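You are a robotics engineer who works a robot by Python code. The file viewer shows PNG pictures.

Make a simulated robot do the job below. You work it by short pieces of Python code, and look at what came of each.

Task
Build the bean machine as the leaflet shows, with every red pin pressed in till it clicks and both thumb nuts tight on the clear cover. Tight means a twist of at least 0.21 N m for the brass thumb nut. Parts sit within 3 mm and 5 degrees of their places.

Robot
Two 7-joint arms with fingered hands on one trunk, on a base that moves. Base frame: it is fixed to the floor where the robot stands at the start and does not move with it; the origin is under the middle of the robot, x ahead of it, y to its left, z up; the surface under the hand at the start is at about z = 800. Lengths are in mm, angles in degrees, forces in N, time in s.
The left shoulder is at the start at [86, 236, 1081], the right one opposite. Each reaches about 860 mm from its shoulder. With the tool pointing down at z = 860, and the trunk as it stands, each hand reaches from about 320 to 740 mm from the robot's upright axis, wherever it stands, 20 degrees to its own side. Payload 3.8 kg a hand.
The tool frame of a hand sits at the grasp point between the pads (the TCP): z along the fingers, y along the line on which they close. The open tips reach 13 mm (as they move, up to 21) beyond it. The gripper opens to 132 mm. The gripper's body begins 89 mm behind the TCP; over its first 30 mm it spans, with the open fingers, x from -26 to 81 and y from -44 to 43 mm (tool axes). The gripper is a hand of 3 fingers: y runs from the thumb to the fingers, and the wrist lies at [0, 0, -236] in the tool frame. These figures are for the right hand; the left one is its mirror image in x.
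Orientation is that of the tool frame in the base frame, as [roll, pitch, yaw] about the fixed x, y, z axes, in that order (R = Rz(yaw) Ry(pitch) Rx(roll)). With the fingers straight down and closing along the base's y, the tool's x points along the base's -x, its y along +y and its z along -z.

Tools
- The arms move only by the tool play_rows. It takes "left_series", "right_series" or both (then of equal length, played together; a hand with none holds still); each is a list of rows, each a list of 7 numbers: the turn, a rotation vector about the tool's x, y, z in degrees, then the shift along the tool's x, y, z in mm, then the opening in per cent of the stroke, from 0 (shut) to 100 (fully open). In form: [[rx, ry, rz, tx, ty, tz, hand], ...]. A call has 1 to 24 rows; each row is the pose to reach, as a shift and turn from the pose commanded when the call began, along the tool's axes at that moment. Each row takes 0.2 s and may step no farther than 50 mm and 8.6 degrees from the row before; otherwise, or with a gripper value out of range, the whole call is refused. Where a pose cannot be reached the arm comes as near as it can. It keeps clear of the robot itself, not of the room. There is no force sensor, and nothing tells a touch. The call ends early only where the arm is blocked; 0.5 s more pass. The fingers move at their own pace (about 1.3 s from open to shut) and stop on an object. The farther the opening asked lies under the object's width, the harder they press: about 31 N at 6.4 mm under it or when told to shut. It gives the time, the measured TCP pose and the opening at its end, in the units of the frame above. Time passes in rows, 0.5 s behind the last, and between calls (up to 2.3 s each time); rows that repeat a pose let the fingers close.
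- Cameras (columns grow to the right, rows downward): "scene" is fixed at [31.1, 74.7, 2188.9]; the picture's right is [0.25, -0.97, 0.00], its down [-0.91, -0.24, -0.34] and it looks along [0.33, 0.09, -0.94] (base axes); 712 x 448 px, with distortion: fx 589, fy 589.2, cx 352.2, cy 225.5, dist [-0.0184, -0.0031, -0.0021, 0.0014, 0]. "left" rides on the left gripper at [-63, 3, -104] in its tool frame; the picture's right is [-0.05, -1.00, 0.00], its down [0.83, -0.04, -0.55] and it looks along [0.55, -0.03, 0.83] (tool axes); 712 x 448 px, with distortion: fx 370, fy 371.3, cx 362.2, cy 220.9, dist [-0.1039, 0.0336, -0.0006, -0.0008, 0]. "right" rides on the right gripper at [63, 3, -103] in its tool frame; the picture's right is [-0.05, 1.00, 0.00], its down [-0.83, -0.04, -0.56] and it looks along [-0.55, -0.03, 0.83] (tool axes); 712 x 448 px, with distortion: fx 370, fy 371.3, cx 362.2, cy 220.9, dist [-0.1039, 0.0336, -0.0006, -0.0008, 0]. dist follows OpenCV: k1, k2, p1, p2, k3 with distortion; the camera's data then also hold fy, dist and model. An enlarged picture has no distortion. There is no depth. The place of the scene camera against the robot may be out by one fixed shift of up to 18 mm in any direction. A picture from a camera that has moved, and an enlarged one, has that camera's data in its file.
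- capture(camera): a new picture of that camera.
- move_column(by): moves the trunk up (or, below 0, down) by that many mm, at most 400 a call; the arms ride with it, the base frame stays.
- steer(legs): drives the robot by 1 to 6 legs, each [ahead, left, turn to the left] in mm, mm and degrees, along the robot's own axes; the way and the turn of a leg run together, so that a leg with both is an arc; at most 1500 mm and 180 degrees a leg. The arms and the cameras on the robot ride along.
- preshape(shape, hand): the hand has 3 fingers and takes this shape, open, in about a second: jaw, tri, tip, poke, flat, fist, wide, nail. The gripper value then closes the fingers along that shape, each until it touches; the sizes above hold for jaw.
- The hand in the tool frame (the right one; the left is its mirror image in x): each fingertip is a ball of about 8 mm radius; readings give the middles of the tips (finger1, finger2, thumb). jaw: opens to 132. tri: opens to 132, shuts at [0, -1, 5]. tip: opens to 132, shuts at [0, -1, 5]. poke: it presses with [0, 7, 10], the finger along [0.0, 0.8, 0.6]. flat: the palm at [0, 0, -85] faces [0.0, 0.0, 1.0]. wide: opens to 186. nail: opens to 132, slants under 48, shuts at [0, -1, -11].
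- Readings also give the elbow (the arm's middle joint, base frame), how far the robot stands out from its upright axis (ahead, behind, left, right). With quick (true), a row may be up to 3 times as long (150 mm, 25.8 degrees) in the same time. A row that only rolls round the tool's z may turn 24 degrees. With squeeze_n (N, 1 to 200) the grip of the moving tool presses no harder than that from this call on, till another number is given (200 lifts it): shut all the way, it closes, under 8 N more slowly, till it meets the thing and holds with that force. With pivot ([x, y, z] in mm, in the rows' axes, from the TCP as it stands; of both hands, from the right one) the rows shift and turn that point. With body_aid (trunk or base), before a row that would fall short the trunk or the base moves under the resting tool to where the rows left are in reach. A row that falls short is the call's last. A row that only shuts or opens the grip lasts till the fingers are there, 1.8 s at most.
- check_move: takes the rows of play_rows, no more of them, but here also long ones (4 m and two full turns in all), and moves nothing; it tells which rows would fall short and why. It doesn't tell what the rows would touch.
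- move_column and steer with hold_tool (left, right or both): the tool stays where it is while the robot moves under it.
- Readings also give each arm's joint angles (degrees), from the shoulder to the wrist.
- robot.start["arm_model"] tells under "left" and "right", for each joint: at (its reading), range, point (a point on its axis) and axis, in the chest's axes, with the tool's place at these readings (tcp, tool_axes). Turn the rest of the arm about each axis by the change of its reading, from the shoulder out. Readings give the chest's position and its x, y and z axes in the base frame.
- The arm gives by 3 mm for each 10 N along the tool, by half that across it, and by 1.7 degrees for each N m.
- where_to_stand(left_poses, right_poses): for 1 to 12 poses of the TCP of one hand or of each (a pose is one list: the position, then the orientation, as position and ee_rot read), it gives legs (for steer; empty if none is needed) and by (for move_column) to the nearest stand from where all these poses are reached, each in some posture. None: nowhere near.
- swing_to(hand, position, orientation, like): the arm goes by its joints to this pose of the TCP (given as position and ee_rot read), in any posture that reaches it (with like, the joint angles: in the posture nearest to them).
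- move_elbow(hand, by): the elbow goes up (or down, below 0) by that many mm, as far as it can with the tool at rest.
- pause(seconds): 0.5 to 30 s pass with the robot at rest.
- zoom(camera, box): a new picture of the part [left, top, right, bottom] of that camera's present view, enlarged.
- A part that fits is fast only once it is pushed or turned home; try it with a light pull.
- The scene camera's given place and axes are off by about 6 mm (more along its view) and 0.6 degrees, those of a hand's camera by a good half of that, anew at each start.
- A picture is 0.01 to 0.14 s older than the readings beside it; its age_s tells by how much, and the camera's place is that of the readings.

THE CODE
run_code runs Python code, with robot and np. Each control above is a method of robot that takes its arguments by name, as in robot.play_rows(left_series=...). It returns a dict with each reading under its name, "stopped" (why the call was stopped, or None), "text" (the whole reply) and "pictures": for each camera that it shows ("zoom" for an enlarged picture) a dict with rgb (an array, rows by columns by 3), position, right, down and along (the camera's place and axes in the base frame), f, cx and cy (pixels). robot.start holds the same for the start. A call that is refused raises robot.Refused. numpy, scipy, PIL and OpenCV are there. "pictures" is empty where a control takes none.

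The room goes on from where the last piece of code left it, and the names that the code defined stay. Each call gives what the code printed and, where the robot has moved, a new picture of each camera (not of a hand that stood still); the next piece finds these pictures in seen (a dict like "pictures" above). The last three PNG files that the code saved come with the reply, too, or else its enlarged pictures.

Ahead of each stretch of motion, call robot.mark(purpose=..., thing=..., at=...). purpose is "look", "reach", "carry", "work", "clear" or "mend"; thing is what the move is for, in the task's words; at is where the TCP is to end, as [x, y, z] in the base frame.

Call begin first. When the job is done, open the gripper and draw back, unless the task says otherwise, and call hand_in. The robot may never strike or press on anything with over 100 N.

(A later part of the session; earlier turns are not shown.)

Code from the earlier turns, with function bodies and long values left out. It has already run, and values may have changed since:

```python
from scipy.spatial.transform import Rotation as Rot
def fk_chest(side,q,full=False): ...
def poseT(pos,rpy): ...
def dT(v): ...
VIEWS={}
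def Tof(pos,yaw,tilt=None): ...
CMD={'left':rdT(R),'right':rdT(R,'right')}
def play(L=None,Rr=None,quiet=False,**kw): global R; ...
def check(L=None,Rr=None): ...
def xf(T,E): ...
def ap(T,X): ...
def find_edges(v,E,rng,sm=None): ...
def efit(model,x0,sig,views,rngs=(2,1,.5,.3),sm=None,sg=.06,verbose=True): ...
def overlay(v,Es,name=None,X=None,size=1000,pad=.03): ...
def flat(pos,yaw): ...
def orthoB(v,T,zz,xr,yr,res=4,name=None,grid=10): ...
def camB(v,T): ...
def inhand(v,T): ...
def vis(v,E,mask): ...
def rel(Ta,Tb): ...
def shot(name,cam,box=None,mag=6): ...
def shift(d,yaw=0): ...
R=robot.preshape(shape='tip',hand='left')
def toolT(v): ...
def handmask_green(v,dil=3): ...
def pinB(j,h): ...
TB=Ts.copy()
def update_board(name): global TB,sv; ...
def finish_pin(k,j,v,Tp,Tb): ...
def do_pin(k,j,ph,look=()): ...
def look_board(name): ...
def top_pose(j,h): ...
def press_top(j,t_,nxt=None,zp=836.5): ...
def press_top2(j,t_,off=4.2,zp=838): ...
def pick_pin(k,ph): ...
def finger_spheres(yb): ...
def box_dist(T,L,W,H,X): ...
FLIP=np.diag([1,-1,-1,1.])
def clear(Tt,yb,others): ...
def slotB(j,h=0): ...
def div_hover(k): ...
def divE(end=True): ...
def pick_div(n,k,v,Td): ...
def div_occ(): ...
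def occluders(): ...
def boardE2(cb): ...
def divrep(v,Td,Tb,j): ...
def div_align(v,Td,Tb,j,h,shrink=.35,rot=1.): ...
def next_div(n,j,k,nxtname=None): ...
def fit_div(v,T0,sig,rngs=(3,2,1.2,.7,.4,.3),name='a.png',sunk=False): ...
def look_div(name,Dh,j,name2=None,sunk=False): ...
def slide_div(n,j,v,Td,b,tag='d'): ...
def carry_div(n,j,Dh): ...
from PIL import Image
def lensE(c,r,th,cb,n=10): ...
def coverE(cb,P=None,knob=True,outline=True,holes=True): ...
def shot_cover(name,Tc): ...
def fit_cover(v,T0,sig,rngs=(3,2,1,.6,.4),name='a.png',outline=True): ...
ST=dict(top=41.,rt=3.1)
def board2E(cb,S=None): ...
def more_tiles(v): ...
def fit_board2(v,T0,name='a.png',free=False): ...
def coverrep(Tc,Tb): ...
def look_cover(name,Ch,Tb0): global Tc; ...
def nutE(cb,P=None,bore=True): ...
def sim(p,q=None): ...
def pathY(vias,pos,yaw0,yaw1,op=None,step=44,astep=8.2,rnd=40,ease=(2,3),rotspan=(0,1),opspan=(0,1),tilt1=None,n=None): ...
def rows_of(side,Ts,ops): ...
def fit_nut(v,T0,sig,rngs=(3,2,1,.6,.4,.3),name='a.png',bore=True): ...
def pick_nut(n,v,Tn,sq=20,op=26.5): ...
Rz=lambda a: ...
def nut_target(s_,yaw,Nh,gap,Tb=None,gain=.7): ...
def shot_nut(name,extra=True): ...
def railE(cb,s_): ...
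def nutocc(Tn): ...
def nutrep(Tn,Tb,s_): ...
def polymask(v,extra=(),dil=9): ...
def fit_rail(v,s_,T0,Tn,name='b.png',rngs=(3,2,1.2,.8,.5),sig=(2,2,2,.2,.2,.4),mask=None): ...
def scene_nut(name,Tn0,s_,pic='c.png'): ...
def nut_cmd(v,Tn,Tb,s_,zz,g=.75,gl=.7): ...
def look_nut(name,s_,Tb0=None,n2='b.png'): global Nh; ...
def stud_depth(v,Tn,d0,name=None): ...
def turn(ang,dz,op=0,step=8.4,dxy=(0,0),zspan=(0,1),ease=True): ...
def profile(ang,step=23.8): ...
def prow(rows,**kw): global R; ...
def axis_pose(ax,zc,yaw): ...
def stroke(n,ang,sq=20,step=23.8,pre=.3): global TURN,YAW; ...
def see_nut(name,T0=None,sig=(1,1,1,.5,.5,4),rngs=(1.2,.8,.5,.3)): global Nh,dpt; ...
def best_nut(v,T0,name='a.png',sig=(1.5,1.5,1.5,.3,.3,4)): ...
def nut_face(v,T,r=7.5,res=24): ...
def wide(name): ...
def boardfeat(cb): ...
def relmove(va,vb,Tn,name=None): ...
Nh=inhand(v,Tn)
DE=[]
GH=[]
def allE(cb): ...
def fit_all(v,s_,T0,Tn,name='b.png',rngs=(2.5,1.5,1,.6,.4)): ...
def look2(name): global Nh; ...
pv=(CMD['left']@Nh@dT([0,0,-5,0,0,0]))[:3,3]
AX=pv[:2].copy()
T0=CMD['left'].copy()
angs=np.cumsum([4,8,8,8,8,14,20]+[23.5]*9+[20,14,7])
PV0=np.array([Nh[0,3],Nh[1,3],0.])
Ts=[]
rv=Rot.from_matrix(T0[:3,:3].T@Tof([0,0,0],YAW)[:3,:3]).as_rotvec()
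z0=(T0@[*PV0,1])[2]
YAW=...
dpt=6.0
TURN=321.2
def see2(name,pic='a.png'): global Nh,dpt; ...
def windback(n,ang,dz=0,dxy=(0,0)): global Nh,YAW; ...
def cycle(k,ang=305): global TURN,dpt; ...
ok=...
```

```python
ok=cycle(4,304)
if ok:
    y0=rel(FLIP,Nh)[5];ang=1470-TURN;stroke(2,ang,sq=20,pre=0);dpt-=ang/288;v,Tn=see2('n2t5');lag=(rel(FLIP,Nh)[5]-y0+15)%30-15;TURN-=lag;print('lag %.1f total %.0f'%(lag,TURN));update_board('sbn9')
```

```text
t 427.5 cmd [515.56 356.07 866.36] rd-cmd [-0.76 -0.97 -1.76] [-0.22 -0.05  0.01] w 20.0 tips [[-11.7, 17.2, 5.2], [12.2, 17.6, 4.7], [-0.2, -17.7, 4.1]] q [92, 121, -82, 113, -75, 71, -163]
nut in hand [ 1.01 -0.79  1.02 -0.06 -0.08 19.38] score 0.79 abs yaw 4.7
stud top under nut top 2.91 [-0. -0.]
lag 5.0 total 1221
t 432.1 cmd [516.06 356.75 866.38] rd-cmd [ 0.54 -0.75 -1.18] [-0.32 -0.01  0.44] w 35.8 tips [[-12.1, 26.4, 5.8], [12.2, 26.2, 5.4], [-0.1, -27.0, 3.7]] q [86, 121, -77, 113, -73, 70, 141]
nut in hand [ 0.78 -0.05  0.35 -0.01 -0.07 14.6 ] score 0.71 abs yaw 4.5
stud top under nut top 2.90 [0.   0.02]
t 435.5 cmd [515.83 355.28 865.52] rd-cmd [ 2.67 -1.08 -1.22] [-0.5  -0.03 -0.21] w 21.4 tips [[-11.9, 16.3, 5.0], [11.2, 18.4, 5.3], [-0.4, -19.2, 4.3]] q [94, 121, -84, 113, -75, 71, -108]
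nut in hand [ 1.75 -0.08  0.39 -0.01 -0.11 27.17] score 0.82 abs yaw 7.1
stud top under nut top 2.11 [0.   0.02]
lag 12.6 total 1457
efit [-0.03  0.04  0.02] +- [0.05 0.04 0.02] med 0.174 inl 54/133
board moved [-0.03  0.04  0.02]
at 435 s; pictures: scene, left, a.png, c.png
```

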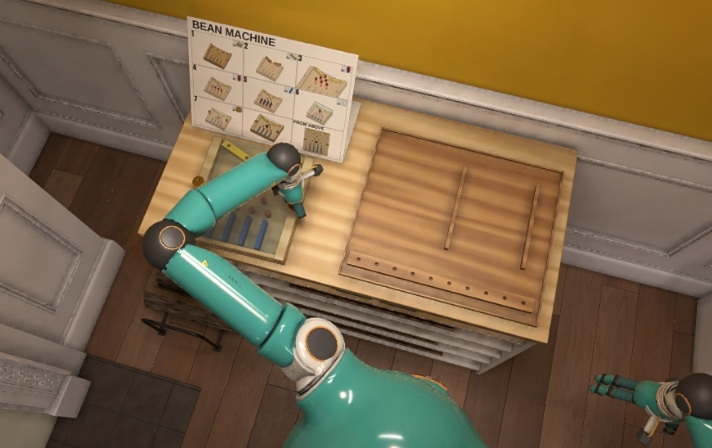

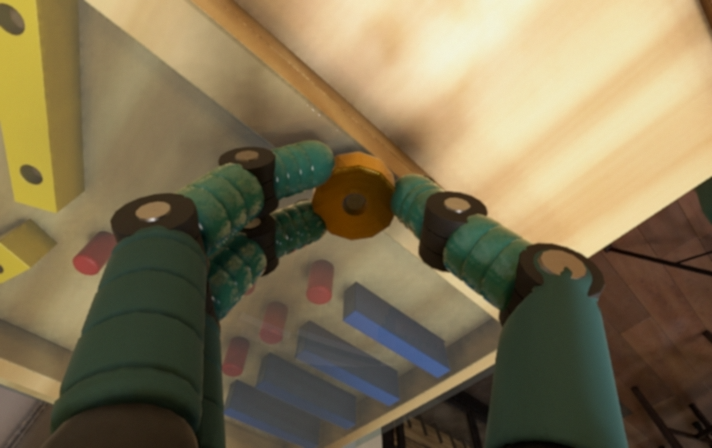

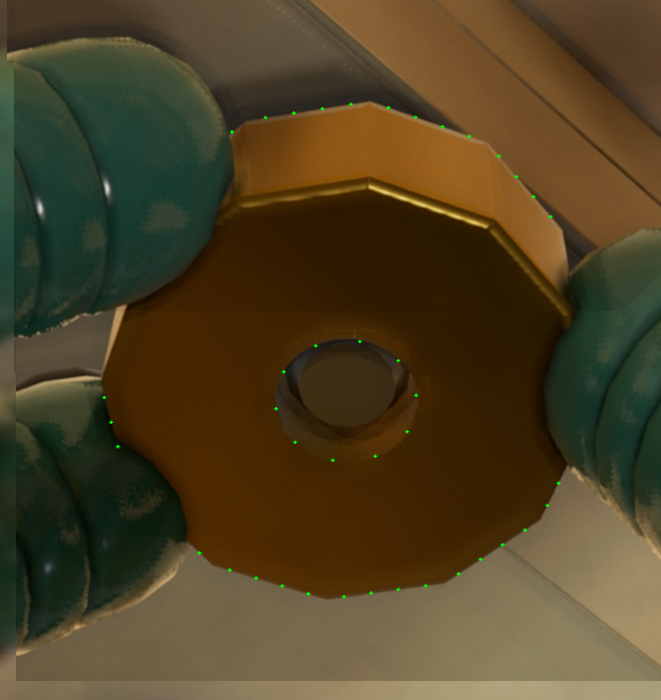

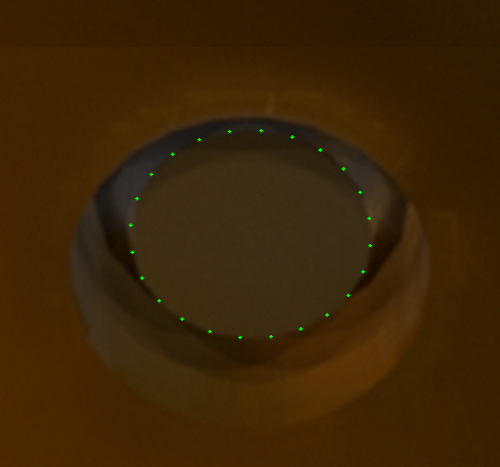

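```python
y0=rel(FLIP,Nh)[5];f0=nut_face(v,Tn);stroke(2,57,sq=28,step=9,pre=0)
va=wide('tq3a');Tn=best_nut(va,toolT(va)@Nh);Nh=inhand(va,Tn);dpt=stud_depth(va,Tn,1.9,'c.png');print('lag',(rel(FLIP,Nh)[5]-y0)%30);update_board('sbn10')
Image.fromarray(np.hstack([f0,nut_face(va,Tn)])).save('b.png')
```

```text
t 437.6 cmd [515.57 356.1  865.32] rd-cmd [ 1.33 -0.4  -1.12] [-0.22 -0.04 -0.11] w 20.9 tips [[-11.8, 16.7, 4.9], [11.9, 15.5, 4.0], [-0.4, -19.2, 4.3]] q [96, 121, -85, 113, -75, 72, -165]
nut in hand [ 0.4  -0.09  0.19  0.01 -0.15 12.94] score 0.78 abs yaw 26.1
stud top under nut top 1.96 [-0.   -0.02]
lag 15.760732607708627
efit [ 0.04  0.14 -0.06] +- [0.06 0.05 0.03] med 0.210 inl 48/148
board moved [ 0.04  0.14 -0.06]
at 438 s; pictures: scene, left, a.png, c.png, b.png
```

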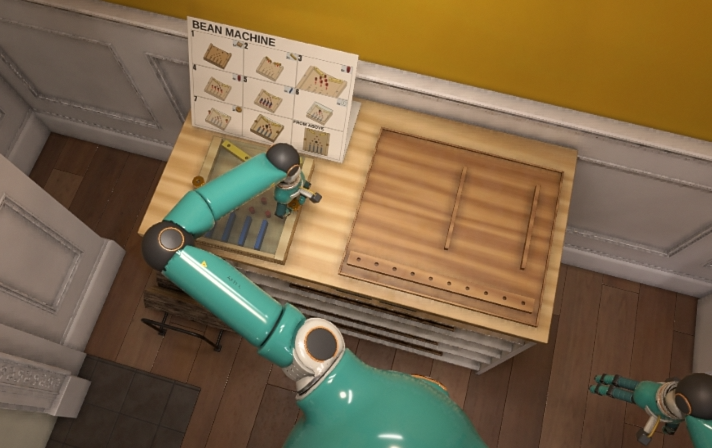

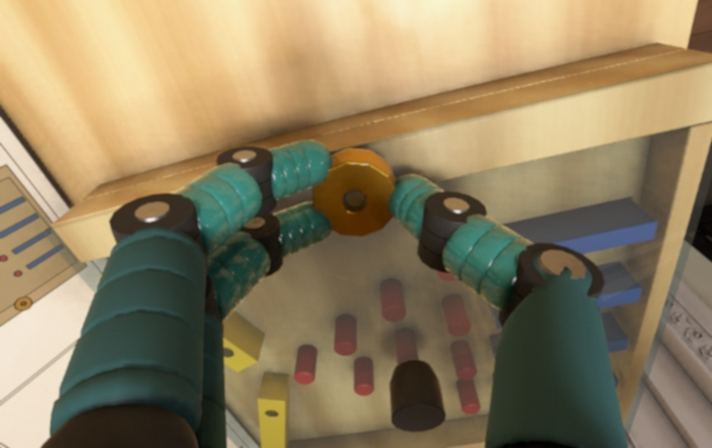

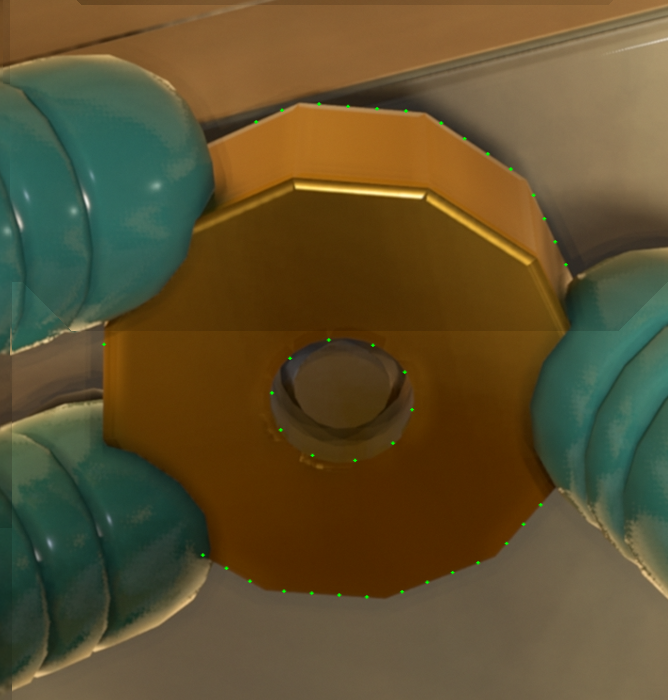

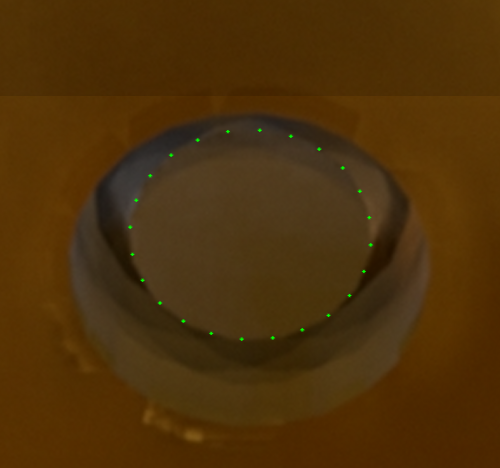

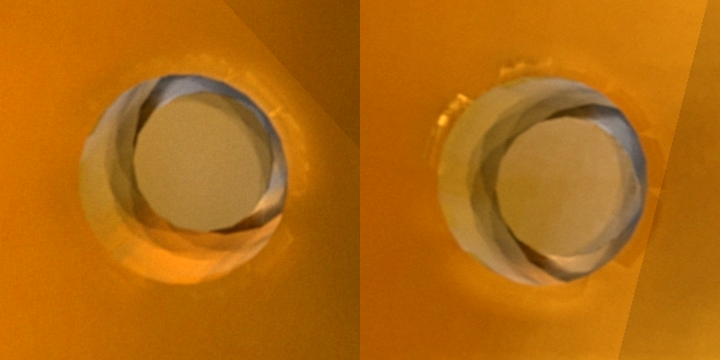

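```python
robot.mark(purpose='clear',thing='brass thumb nut 2',at=CMD['left'][:3,3].tolist())
prow([[0,0,0,0,0,0,27]]);vb=wide('tq3b');m=relmove(va,vb,Tn,'b.png');print('hand moved',m,'twist %.2f N m'%(-m[5]/1.7))
Tn=best_nut(vb,toolT(vb)@Nh);Nh=inhand(vb,Tn);stud_depth(vb,Tn,1.9)
```

```text
t 438.8 cmd [515.57 356.1  865.32] rd-cmd [-0.37 -0.8  -1.72] [-0.12 -0.07 -0.11] w 35.7 tips [[-11.7, 26.4, 4.6], [12.0, 25.0, 5.8], [-0.2, -27.2, 4.4]] q [96, 121, -85, 113, -75, 72, -165]
efit [-0.22 -0.15 -0.83 -0.06  0.02  0.  ] +- [0.09 0.05 0.08 0.03 0.04 0.02] med 0.022 inl 99/139
hand moved [ 0.22  0.15  0.83  0.06 -0.02 -0.  ] twist 0.00 N m
nut in hand [ 0.14  0.04 -0.51 -0.   -0.2  13.16] score 0.85 abs yaw 26.3
stud top under nut top 2.08 [-0.   -0.02]
at 439 s; pictures: scene, left, b.png, a.png
```

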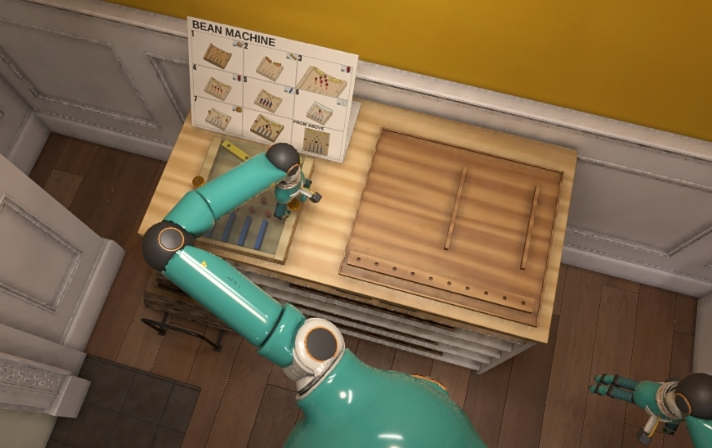

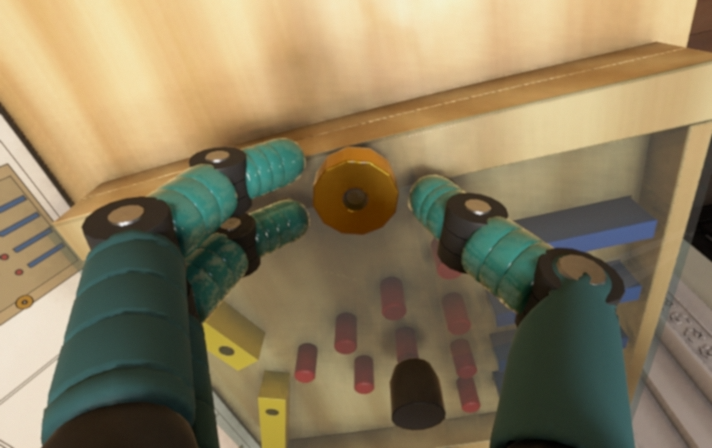

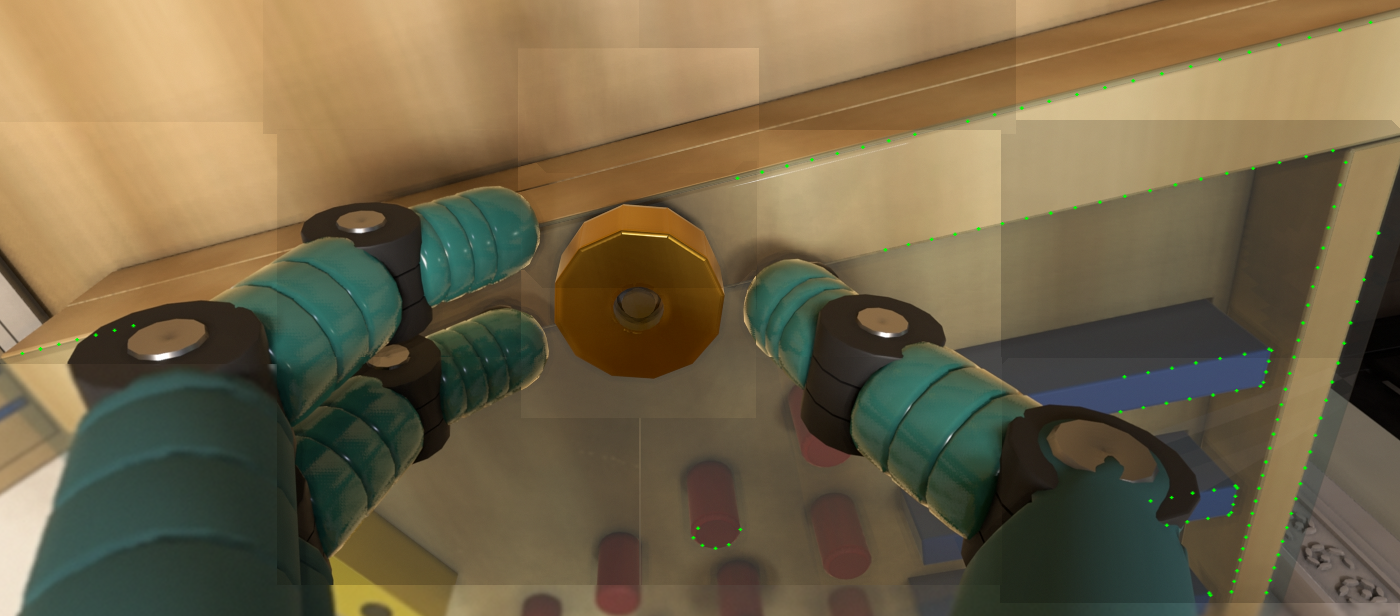

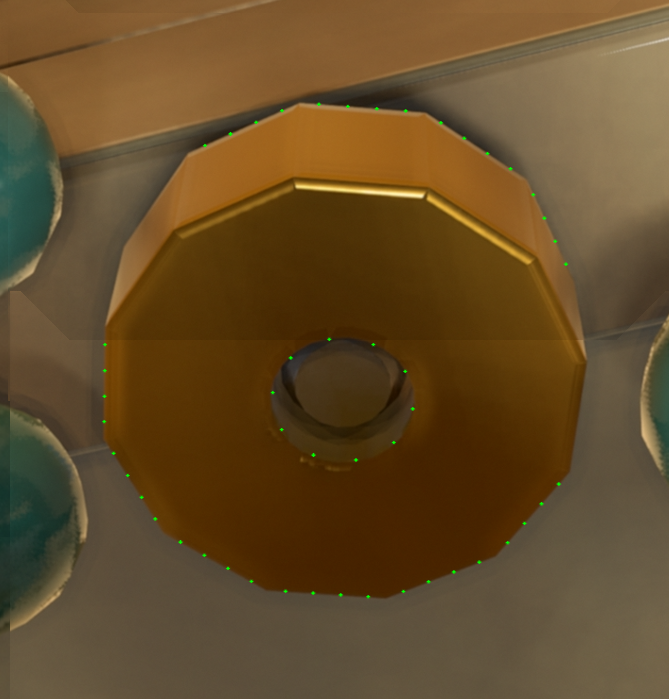

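```python
robot.mark(purpose='work',thing='regrip brass thumb nut 2',at=shift([0,0,-.8])[:3,3].tolist())
prow([[0,0,-61*a,0,0,.8*a,27] for a in profile(61)]);YAW+=61;e=rel(FLIP,Nh);Nh=FLIP@poseT([.3,-.3,.5],[0,0,(e[5]-61)%30])
v,Tn=see2('n2r6');y0=rel(FLIP,Nh)[5];print(Nh[:3,3])
```

```text
t 440.0 cmd [515.88 355.24 864.52] rd-cmd [ 1.52 -0.74 -2.32] [-0.    0.    0.19] w 35.9 tips [[-11.7, 26.4, 4.6], [12.0, 25.0, 5.8], [-0.2, -27.2, 4.4]] q [91, 121, -80, 113, -74, 71, -104]
nut in hand [ 0.27  0.04  1.54  0.03 -0.07 11.9 ] score 0.87 abs yaw 26.3
stud top under nut top 2.09 [0.   0.01]
[ 0.27 -0.04 -1.54]
at 440 s; pictures: scene, left, a.png, c.png
```

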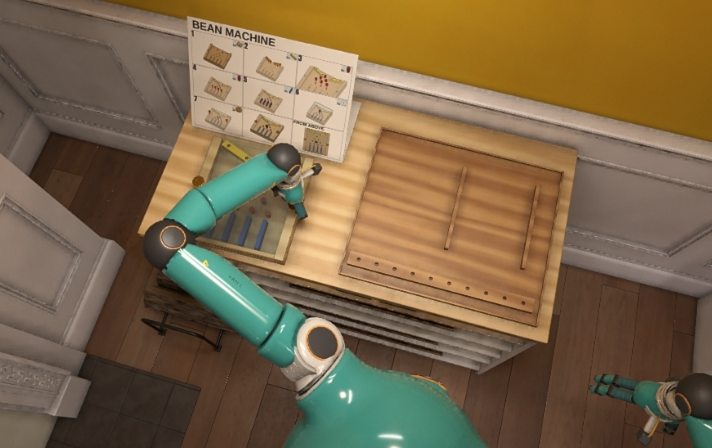

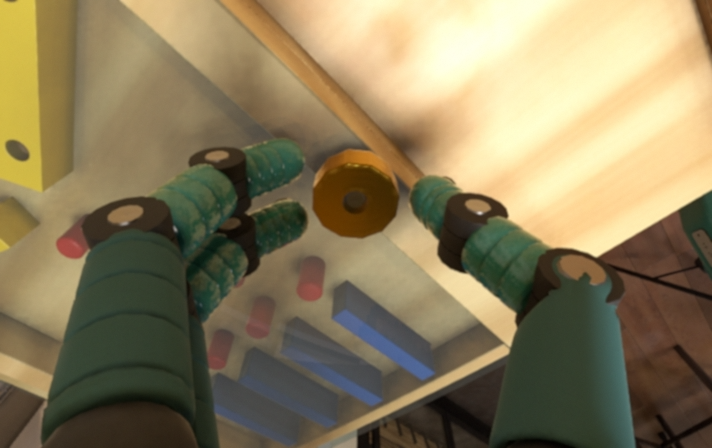

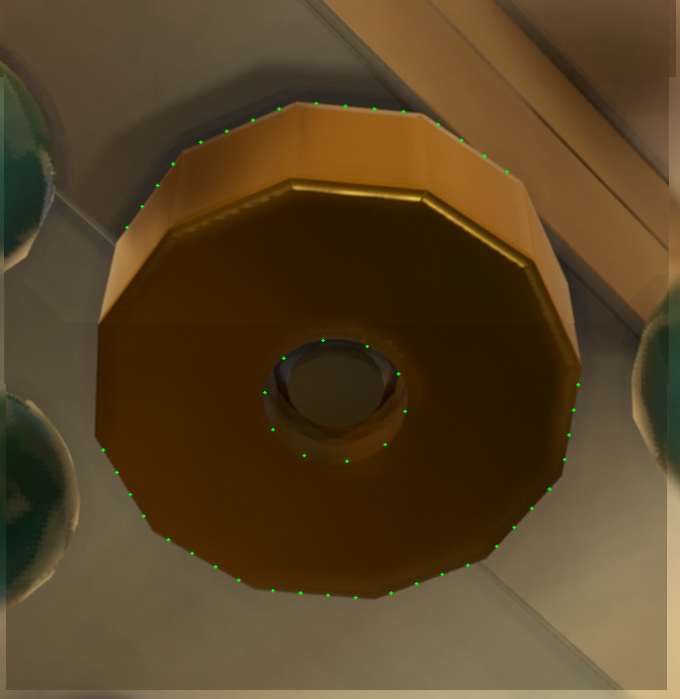

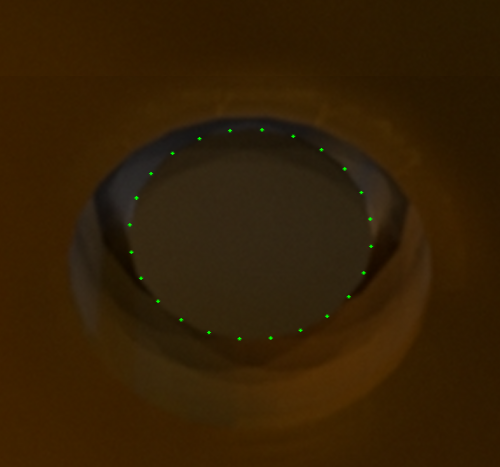

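```python
robot.mark(purpose='work',thing='tighten brass thumb nut 2',at=CMD['left'][:3,3].tolist())
prow([[0,0,0,0,0,0,0]]+[[0,0,a,0,0,0,0] for a in(3,8,13,18,21)],squeeze_n=28);YAW-=21
va=wide('tq4a');Tn=best_nut(va,toolT(va)@Nh@dT([0,0,0,0,0,12]));Nh=inhand(va,Tn);print('lag',(rel(FLIP,Nh)[5]-y0)%30);update_board('sbn11')
```

```text
t 442.6 cmd [515.67 355.49 864.52] rd-cmd [ 0.13  1.81 -2.22] [-0.05 -0.13  0.39] w 20.2 tips [[-11.8, 19.0, 6.4], [11.3, 13.9, 4.4], [-0.6, -18.2, 3.5]] q [95, 121, -85, 113, -75, 71, -124]
nut in hand [ 1.7  -1.22  2.53  0.   -0.07 32.06] score 0.17 abs yaw 25.7
lag 20.156469666729357
efit [-0.01 -0.09  0.04] +- [0.05 0.04 0.02] med 0.170 inl 56/137
board moved [-0.01 -0.09  0.04]
at 443 s; pictures: scene, left, a.png
```

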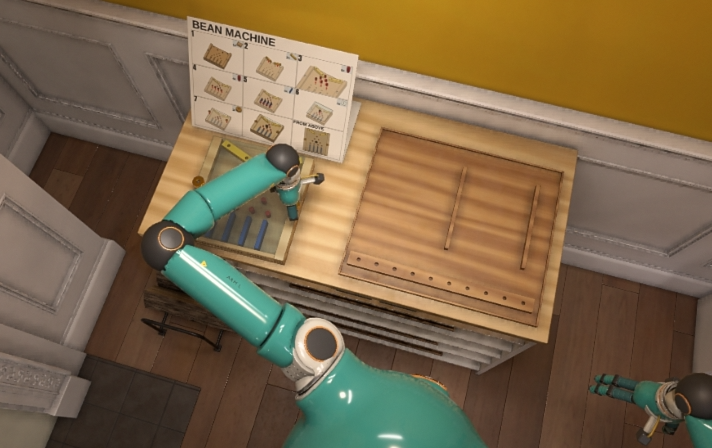

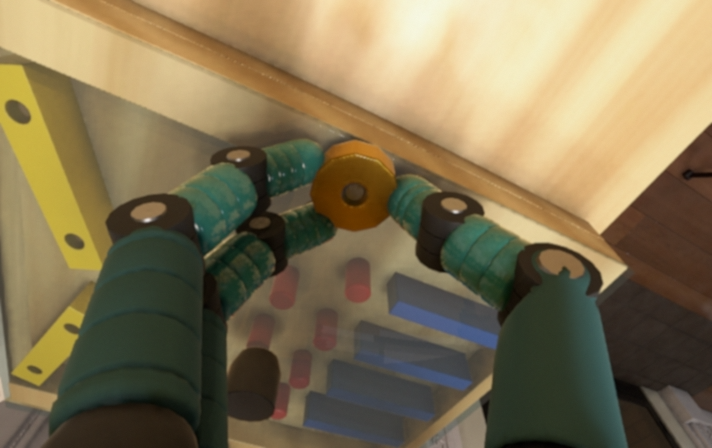

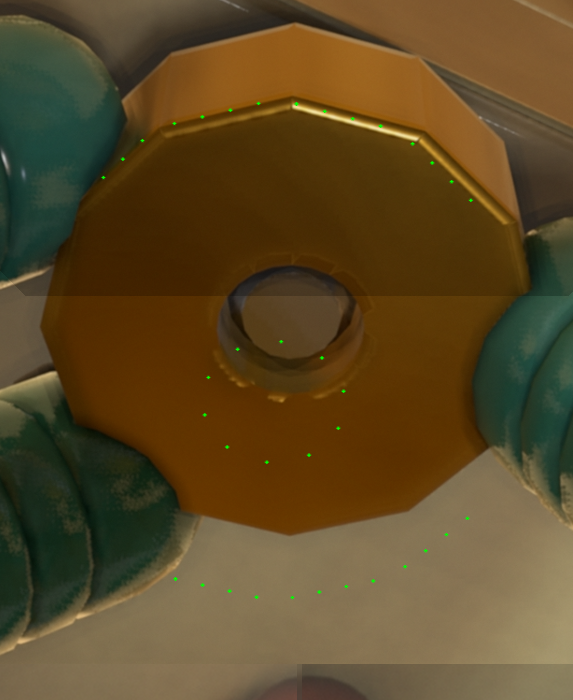

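```python
Tn=best_nut(va,toolT(va)@FLIP@poseT([-2.8,0,1.3],[0,0,31]),None)
robot.mark(purpose='clear',thing='brass thumb nut 2',at=CMD['left'][:3,3].tolist())
prow([[0,0,0,0,0,0,30]],squeeze_n=20);vb=wide('tq4b');m=relmove(va,vb,Tn,'b.png');print('hand moved',m,'twist %.2f N m'%(-m[5]/1.7))
Tn=best_nut(vb,toolT(vb)@FLIP@poseT([0,0,1.3],[0,0,31]));Nh=inhand(vb,Tn);stud_depth(vb,Tn,1.9)
```

```text
nut in hand [-2.89 -0.38  1.61 -0.   -0.07 31.71] score 0.78 abs yaw 25.3
t 443.8 cmd [515.67 355.49 864.52] rd-cmd [ 1.23  0.21 -0.92] [-0.18 -0.08  0.09] w 40.4 tips [[-11.3, 28.1, 5.0], [12.5, 28.1, 4.9], [-0.7, -27.9, 4.2]] q [95, 121, -84, 113, -75, 71, -125]
efit [-1.82  1.25  0.64  0.39 -1.13 -0.13] +- [0.1  0.07 0.2  0.09 0.08 0.04] med 0.049 inl 48/63
hand moved [ 1.82 -1.25 -0.64 -0.39  1.13  0.13] twist -0.08 N m
nut in hand [-0.45 -0.29  0.8  -0.06 -0.16 32.88] score 0.80 abs yaw 26.2
stud top under nut top 2.08 [-0. -0.]
at 444 s; pictures: scene, left, b.png, a.png
```

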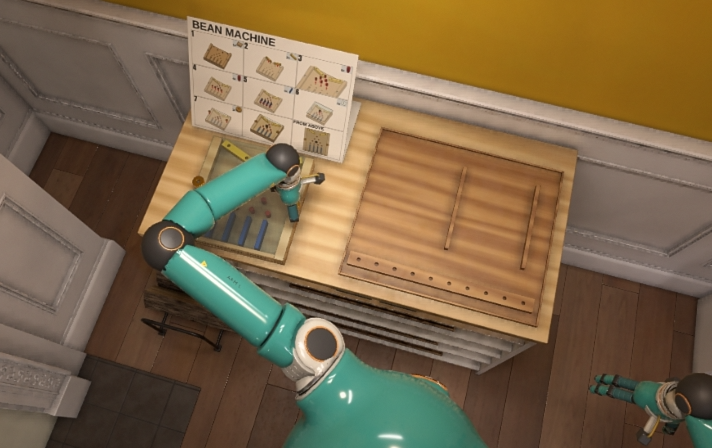

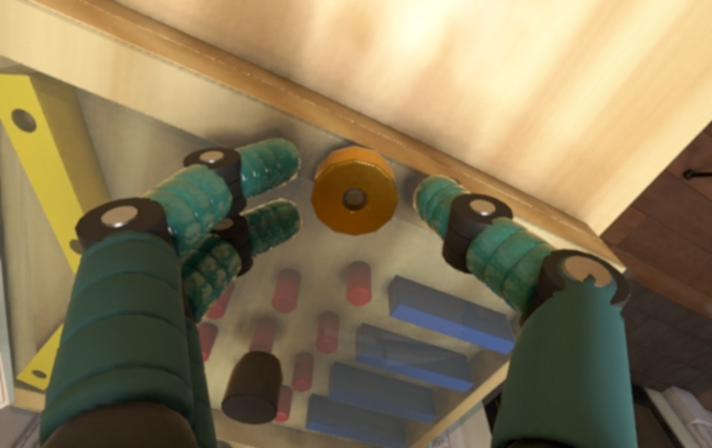

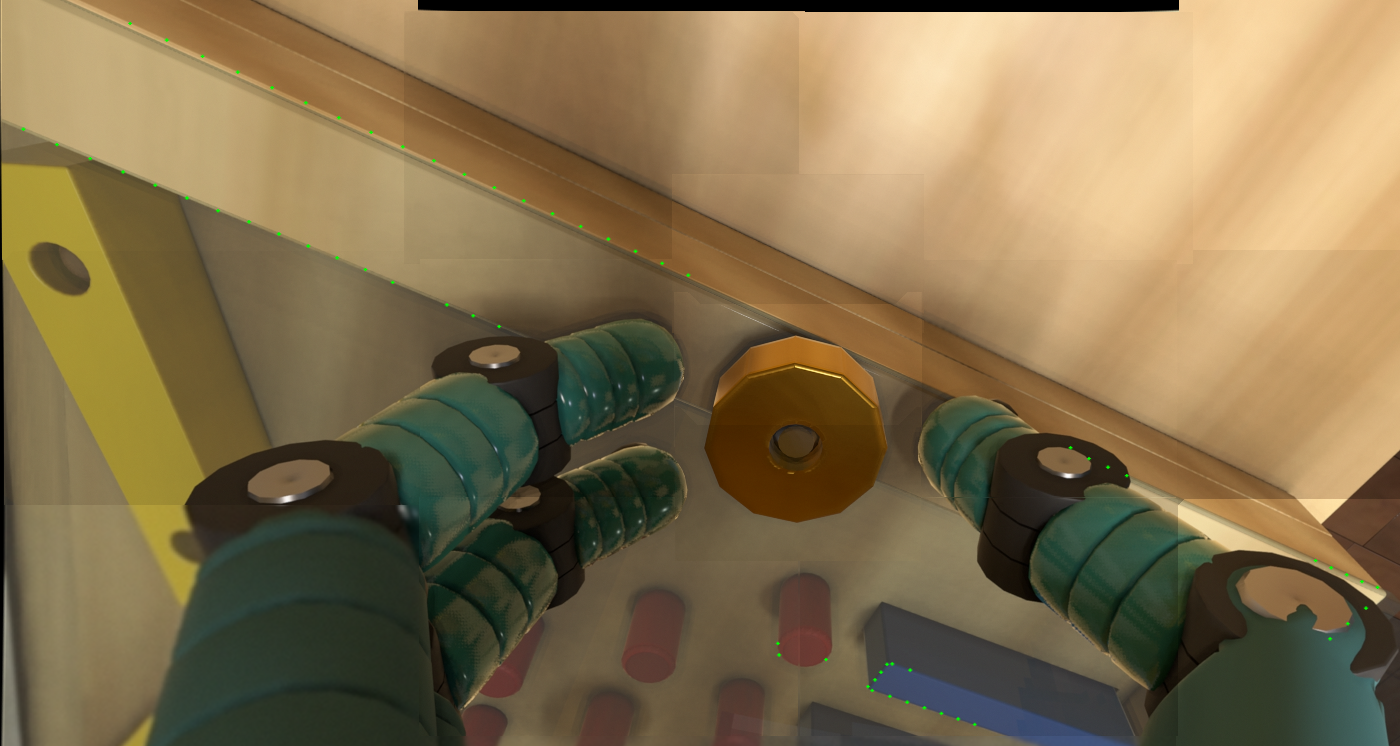

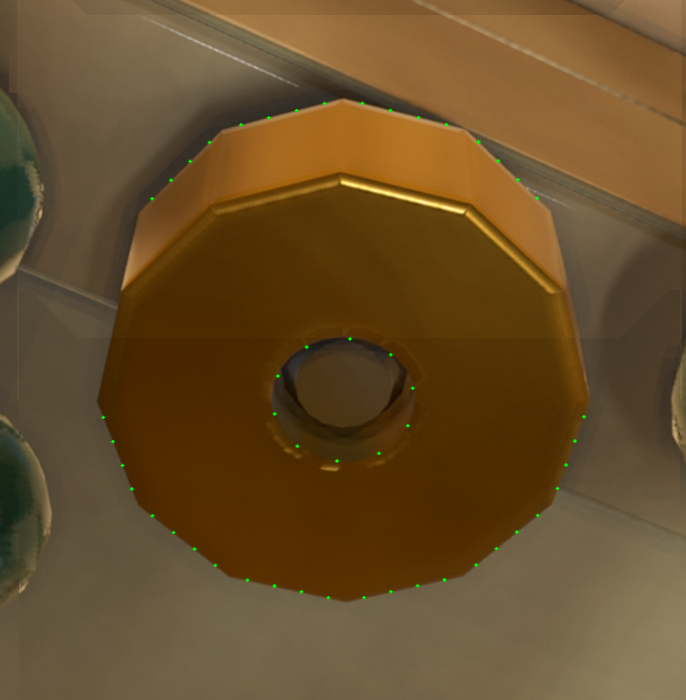

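```python
def relmove2(va,vb,Ta_n,Tb_n,name=None):
    """track corner and edge points of the board between two views of the same commanded pose"""
    Ta=va.T();mask=polymask(va,[nutocc(Ta_n)],dil=31)|handmask_green(va)*0
    f=900;U,V=np.meshgrid(np.arange(-950,950)/f,np.arange(-560,560)/f);N=np.stack([U,V],-1)
    def im(v):
        a=np.log(np.clip(v.sample_n(N),8,255)).astype(np.float32);return a
    E=xf(TB,np.vstack([boardfeat(None)]+DE+GH));E=E[vis(va,E,polymask(va,[nutocc(Ta_n)],dil=55))]
    x,_=efit(lambda x,v:xf(TB@dT(x)@np.linalg.inv(TB),E),np.zeros(6),[2,2,2,.3,.3,.5],[va],rngs=(3,2,1),sg=.2,sm=2.5,verbose=False);E=xf(TB@dT(x)@np.linalg.inv(TB),E)
    n,nn,w,dep=find_edges(va,E,.6,2.);k=w>.3;E=E[k].copy();E[:,:3]=Ta[:3,3]+(np.c_[n[k],np.ones(k.sum())]*dep[k,None])@Ta[:3,:3].T
    P=flat(Ta_n[:3,3],0);Pi=np.linalg.inv(P);M=vb.T()@np.linalg.inv(Ta);x0=np.r_[(np.linalg.inv(M)@Tb_n)[:3,3]-Ta_n[:3,3],0,0,.3]
    x,sd=efit(lambda x,v:xf(M@P@dT(x)@Pi,E),x0,[.4,.4,.4,.2,.2,1],[vb],rngs=(1.2,.8,.5,.3),sg=.04,sm=2.)
    if name: overlay(vb,[xf(M@P@dT(x)@Pi,E)],name,size=1400)
    return -x
Ta_n=best_nut(va,toolT(va)@FLIP@poseT([-2.8,0,1.3],[0,0,31]),None)
m=relmove2(va,vb,Ta_n,Tn,'b.png');print(m,'twist %.2f N m'%(-m[5]/1.7))
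for a,b,g in(('tq2a','tq2b',([1.4,-.5,1.5,-2],[-1,.4,1.2,-.5])),('tq1a','tq1b',([-3.2,2,.6,15],[-1,.6,.6,16]))):
    A,B=VIEWS[a],VIEWS[b];m=relmove2(A,B,*[best_nut(V,toolT(V)@FLIP@poseT(q[:3],[0,0,q[3]]),None) for V,q in zip((A,B),g)]);print(a,m,'twist %.2f N m'%(-m[5]/1.7))
```

```text
nut in hand [-2.89 -0.38  1.61 -0.   -0.07 31.71] score 0.78 abs yaw 25.3
efit [-0.97  2.19 -0.78  0.22  0.15  0.5 ] +- [0.1  0.03 0.12 0.09 0.06 0.03] med 0.019 inl 66/74
[ 0.97 -2.19  0.78 -0.22 -0.15 -0.5 ] twist 0.29 N m
nut in hand [ 1.6  -0.52  1.22  0.   -0.04 -1.89] score 0.74 abs yaw 0.1
nut in hand [-1.06  0.38  1.24  0.04 -0.08 -0.69] score 0.74 abs yaw 0.6
efit [ 2.69 -0.78  0.01  0.02 -0.12  0.69] +- [0.06 0.03 0.1  0.04 0.05 0.02] med 0.019 inl 103/121
tq2a [-2.69  0.78 -0.01 -0.02  0.12 -0.69] twist 0.40 N m
nut in hand [-3.26  1.99  0.72 -0.   -0.   15.16] score 0.76 abs yaw 6.9
nut in hand [-0.99  0.65  0.57 -0.   -0.04 16.3 ] score 0.79 abs yaw 7.5
efit [-2.66  0.39 -0.28  0.01  0.19  0.5 ] +- [0.11 0.04 0.15 0.05 0.06 0.04] med 0.024 inl 52/71
tq1a [ 2.66 -0.39  0.28 -0.01 -0.19 -0.5 ] twist 0.29 N m
at 444 s; pictures: b.png
```

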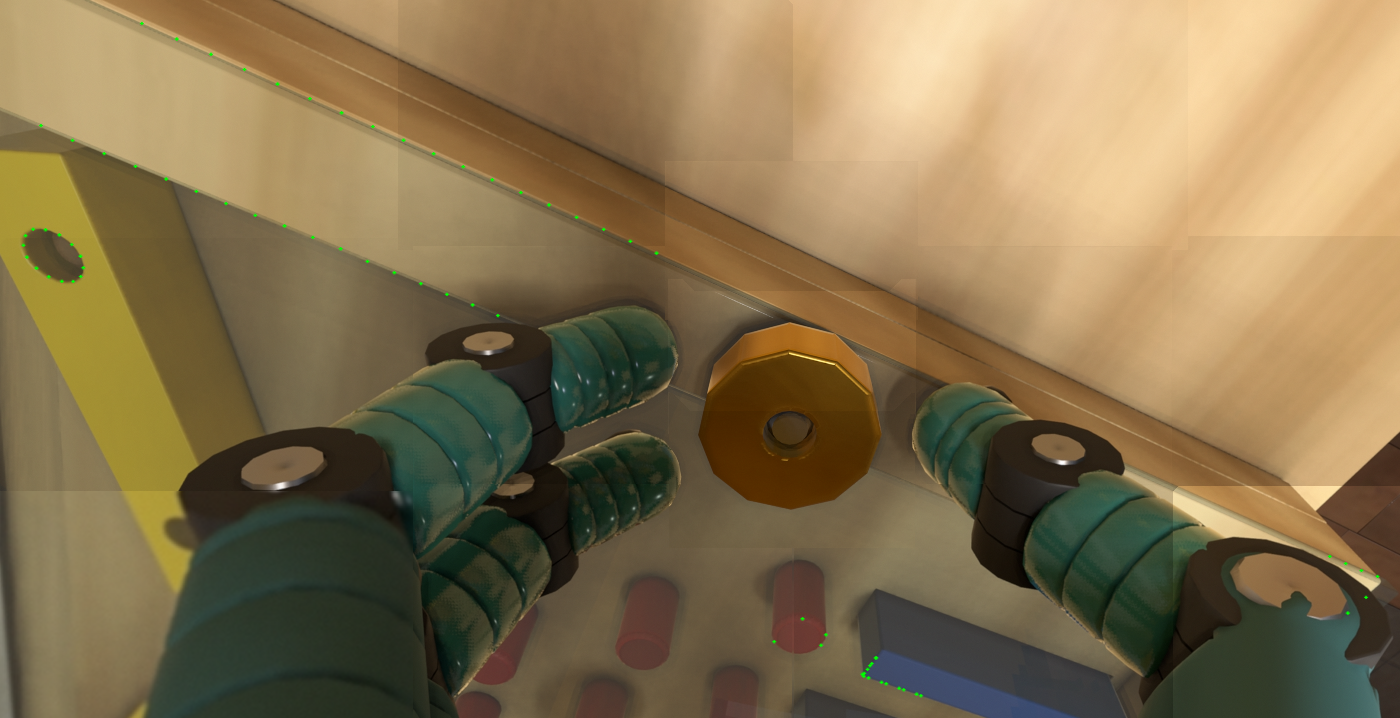

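```python
C=np.eye(4);C[:3,:3]=np.array(R['chest axes']).T;C[:3,3]=R['chest position'];c=CMD['left'][:3,3];cam=sv.T()[:3,3];print(YAW)
for pos in([500,100,980],[520,40,980],[560,30,970],[480,0,990]):
    p=pathY([[c[0],c[1],935]],pos,YAW,130,op=100,rnd=45,rotspan=(.2,1),opspan=(.25,.9),ease=(2,3));q=sim(p)[-1];_,pts=fk_chest('left',q[:7],True)
    el=ap(C,[pts[3]])[0];print(pos,len(p[0]),q.round(),el.round(),(cam+(el-cam)*(840-cam[2])/(el[2]-cam[2])).round());check(p)
```

```text
113.21382355977084
[500, 100, 980] 10 [114.  88. -67. 117. -71.  97. -62.   0.] [ 410.  381. 1171.] [535. 479. 840.]
every row is in reach
left fingertips at the last pose, as now bent (base frame): [[530.0, 109.0, 974.0], [515.0, 127.0, 974.0], [480.0, 82.0, 975.0]]
[520, 40, 980] 12 [117.  76. -69. 109. -73.  98. -59.   0.] [ 445.  325. 1168.] [580. 404. 840.]
every row is in reach
left fingertips at the last pose, as now bent (base frame): [[550.0, 49.0, 974.0], [535.0, 67.0, 974.0], [500.0, 22.0, 975.0]]
[560, 30, 970] 12 [116.  72. -71.  99. -76.  97. -65.   0.] [ 455.  306. 1162.] [589. 376. 840.]
every row is in reach
left fingertips at the last pose, as now bent (base frame): [[590.0, 39.0, 964.0], [575.0, 57.0, 964.0], [540.0, 12.0, 965.0]]
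[480, 0, 990] 12 [120.  70. -69. 112. -71.  98. -49.   0.] [ 455.  294. 1177.] [598. 364. 840.]
every row is in reach
left fingertips at the last pose, as now bent (base frame): [[510.0, 9.0, 984.0], [495.0, 27.0, 984.0], [460.0, -18.0, 985.0]]
at 444 s; pictures: scene
```

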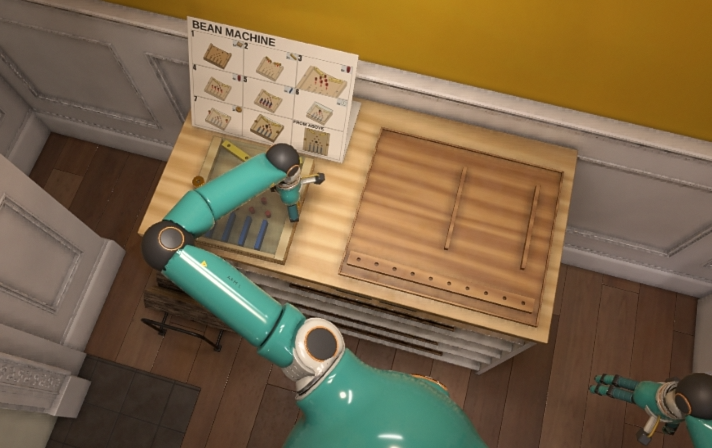

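```python
pos=[640,-20,990]
p=pathY([[c[0],c[1],940]],pos,YAW,YAW,op=100,rnd=45,opspan=(.2,.9),ease=(2,3));check(p)
robot.mark(purpose='clear',thing='bean machine',at=pos);play(p)
update_board('sfin');print(rel(np.eye(4),TB));Image.fromarray(orthoB(sv,TB,21,(-155,155),(-160,160),4,None,20)).save('a.png')
vf=shot('lfin','left');u=vf.px(ap(TB,[[-1.9,-123.45,32]]))[0];print(u)
x0=float(np.clip(u[0]-59,0,593));y0=float(np.clip(u[1]-37,0,373));Image.fromarray(robot.zoom(camera='left',box=[x0,y0,x0+119,y0+75])['pictures']['zoom']['rgb']).save('b.png')
Image.fromarray(robot.zoom(camera='scene',box=[290,115,345,165])['pictures']['zoom']['rgb']).save('c.png')
```

```text
every row is in reach
left fingertips at the last pose, as now bent (base frame): [[672.0, -20.0, 984.0], [662.0, 2.0, 984.0], [616.0, -31.0, 985.0]]
t 446.8 cmd [640. -20. 990.] rd-cmd [-0.4 -0.3  0.4] [-0.13  0.05  0.09] w 131.9 tips [[-11.7, 74.4, 5.0], [11.8, 74.1, 5.8], [-0.1, -74.3, 3.7]] q [119, 57, -71, 70, -82, 102, -96]
efit [ 0.02  0.02 -0.09] +- [0.04 0.04 0.02] med 0.179 inl 74/219
board moved [ 0.02  0.02 -0.09]
[517.94 479.23 820.39   0.     0.     0.46]
[316.37 415.54]
at 447 s; pictures: scene, left, a.png, b.png, c.png
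```

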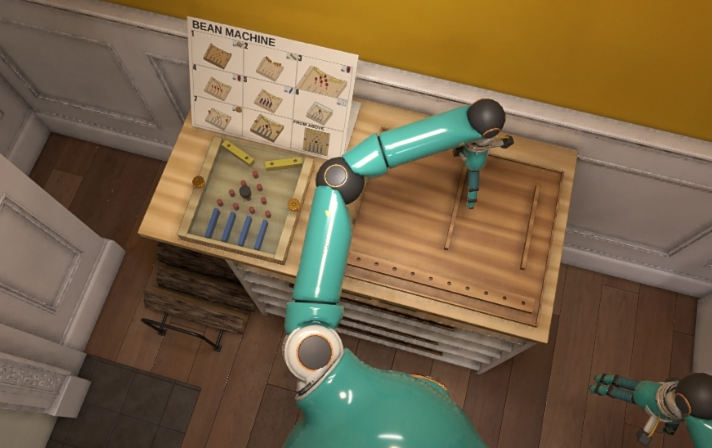

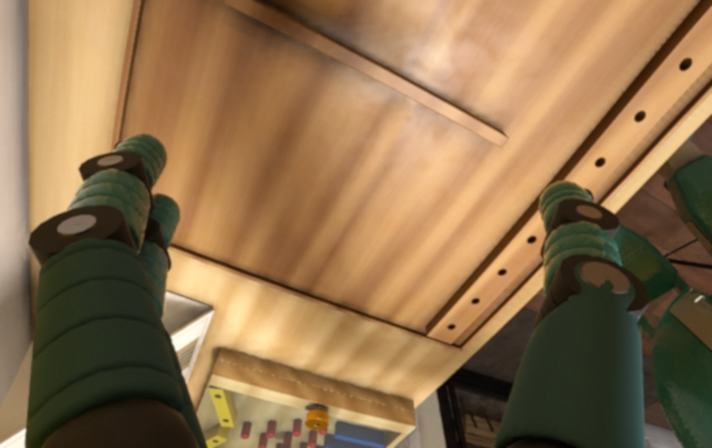

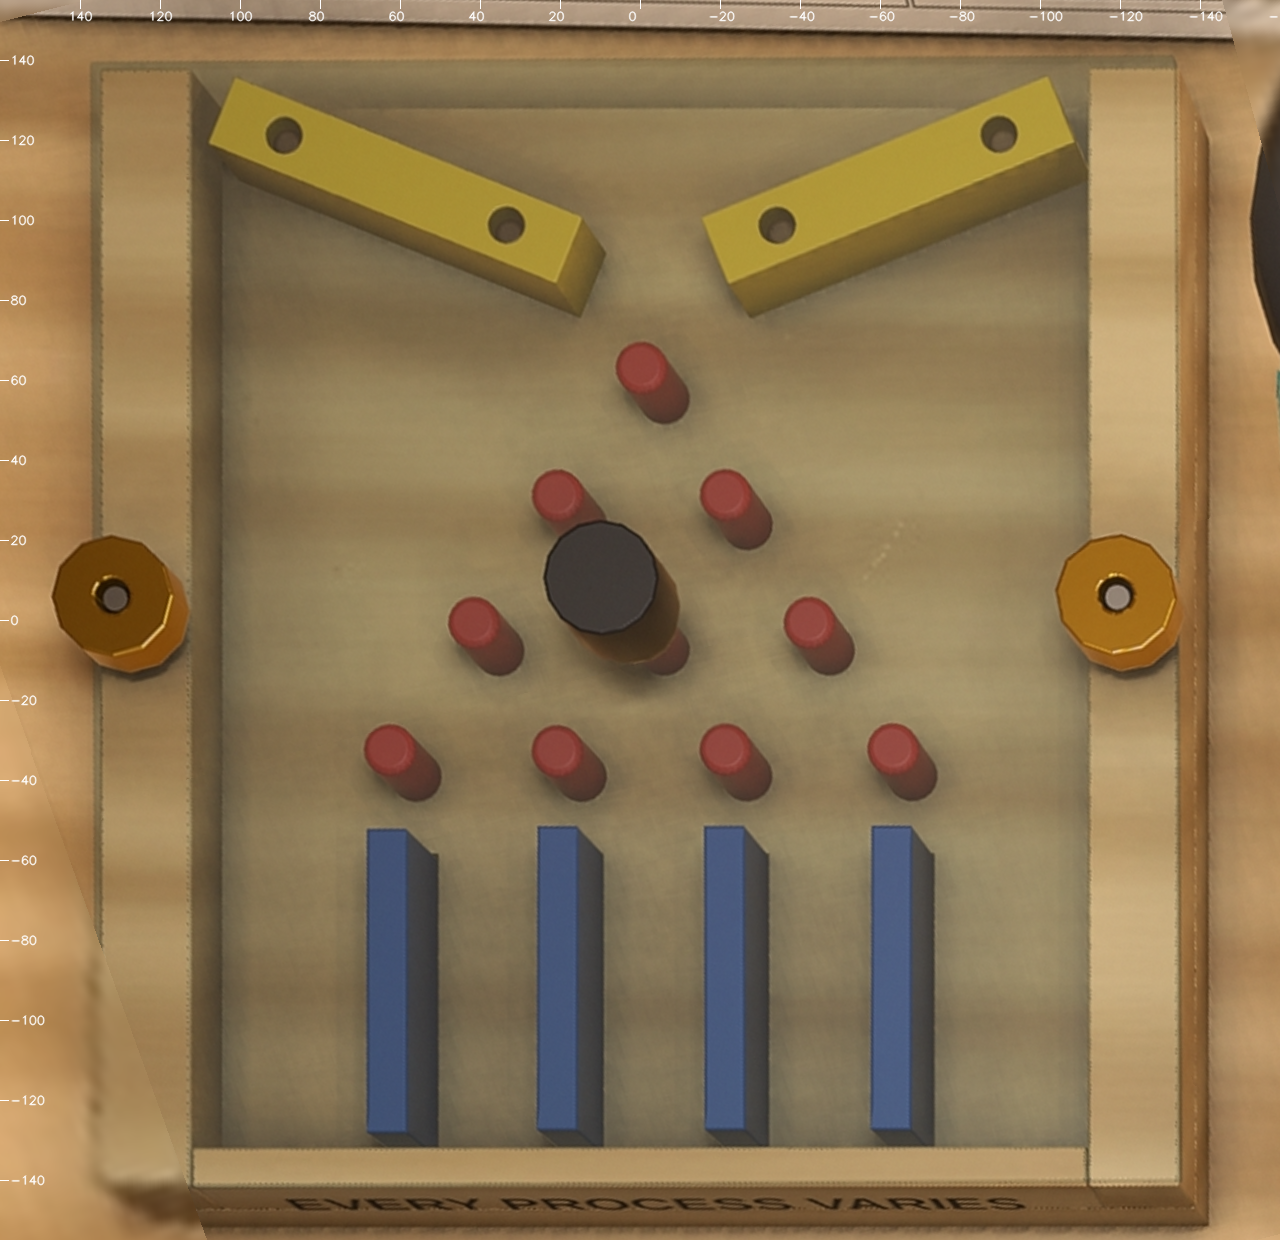

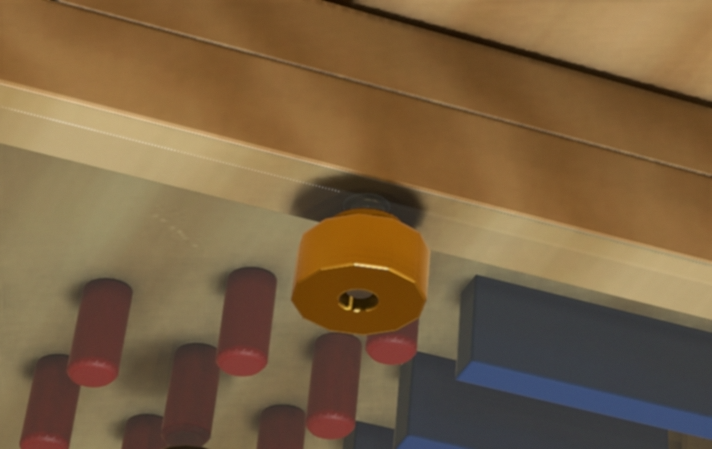

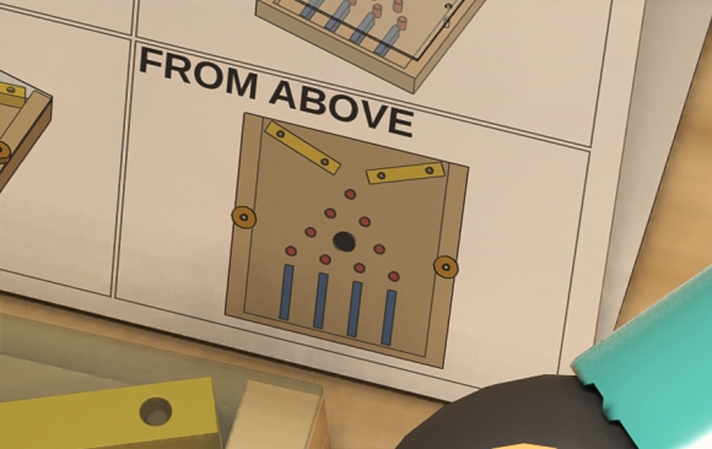

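```python
for s_,yw in((1,.6),(-1,26.2)):
    T0=flat(ap(TB,[[-1.9,s_*123.45,ST['top']+2]])[0],yw);u=sv.px(T0[:3,3][None])[0];s2=shot('nf%d'%s_,'scene',[u[0]-30,u[1]-19,u[0]+29,u[1]+19]);E=nutE(camB(s2,T0))
    x,sd=efit(lambda x,v:xf(T0@dT([x[0],x[1],0,0,0,x[2]]),E),np.zeros(3),[2,2,5],[s2],rngs=(1.5,1,.6),sg=.12)
T0=TB@dT([-1.9,0,26,0,0,0]);E=coverE(camB(sv,T0),holes=False)
x,sd=efit(lambda x,v:xf(T0@dT([x[0],x[1],0,0,0,x[2]]),E),np.zeros(3),[2,2,1],[sv],rngs=(1.5,1,.6),sg=.15)
print(R['right_position'],R['right_grip_width'],R['left_grip_width'])
```

```text
efit [0.18 0.32 0.64] +- [0.06 0.07 1.26] med 0.039 inl 37/50
efit [ 0.62  0.02 -0.16] +- [0.06 0.06 1.26] med 0.052 inl 41/50
efit [0.25 0.46 0.01] +- [0.07 0.08 0.04] med 0.230 inl 31/96
[219.3, -419.7, 1029.5] 131.9 131.9
at 447 s; pictures: 2347_zoom.png, 2349_zoom.png
```

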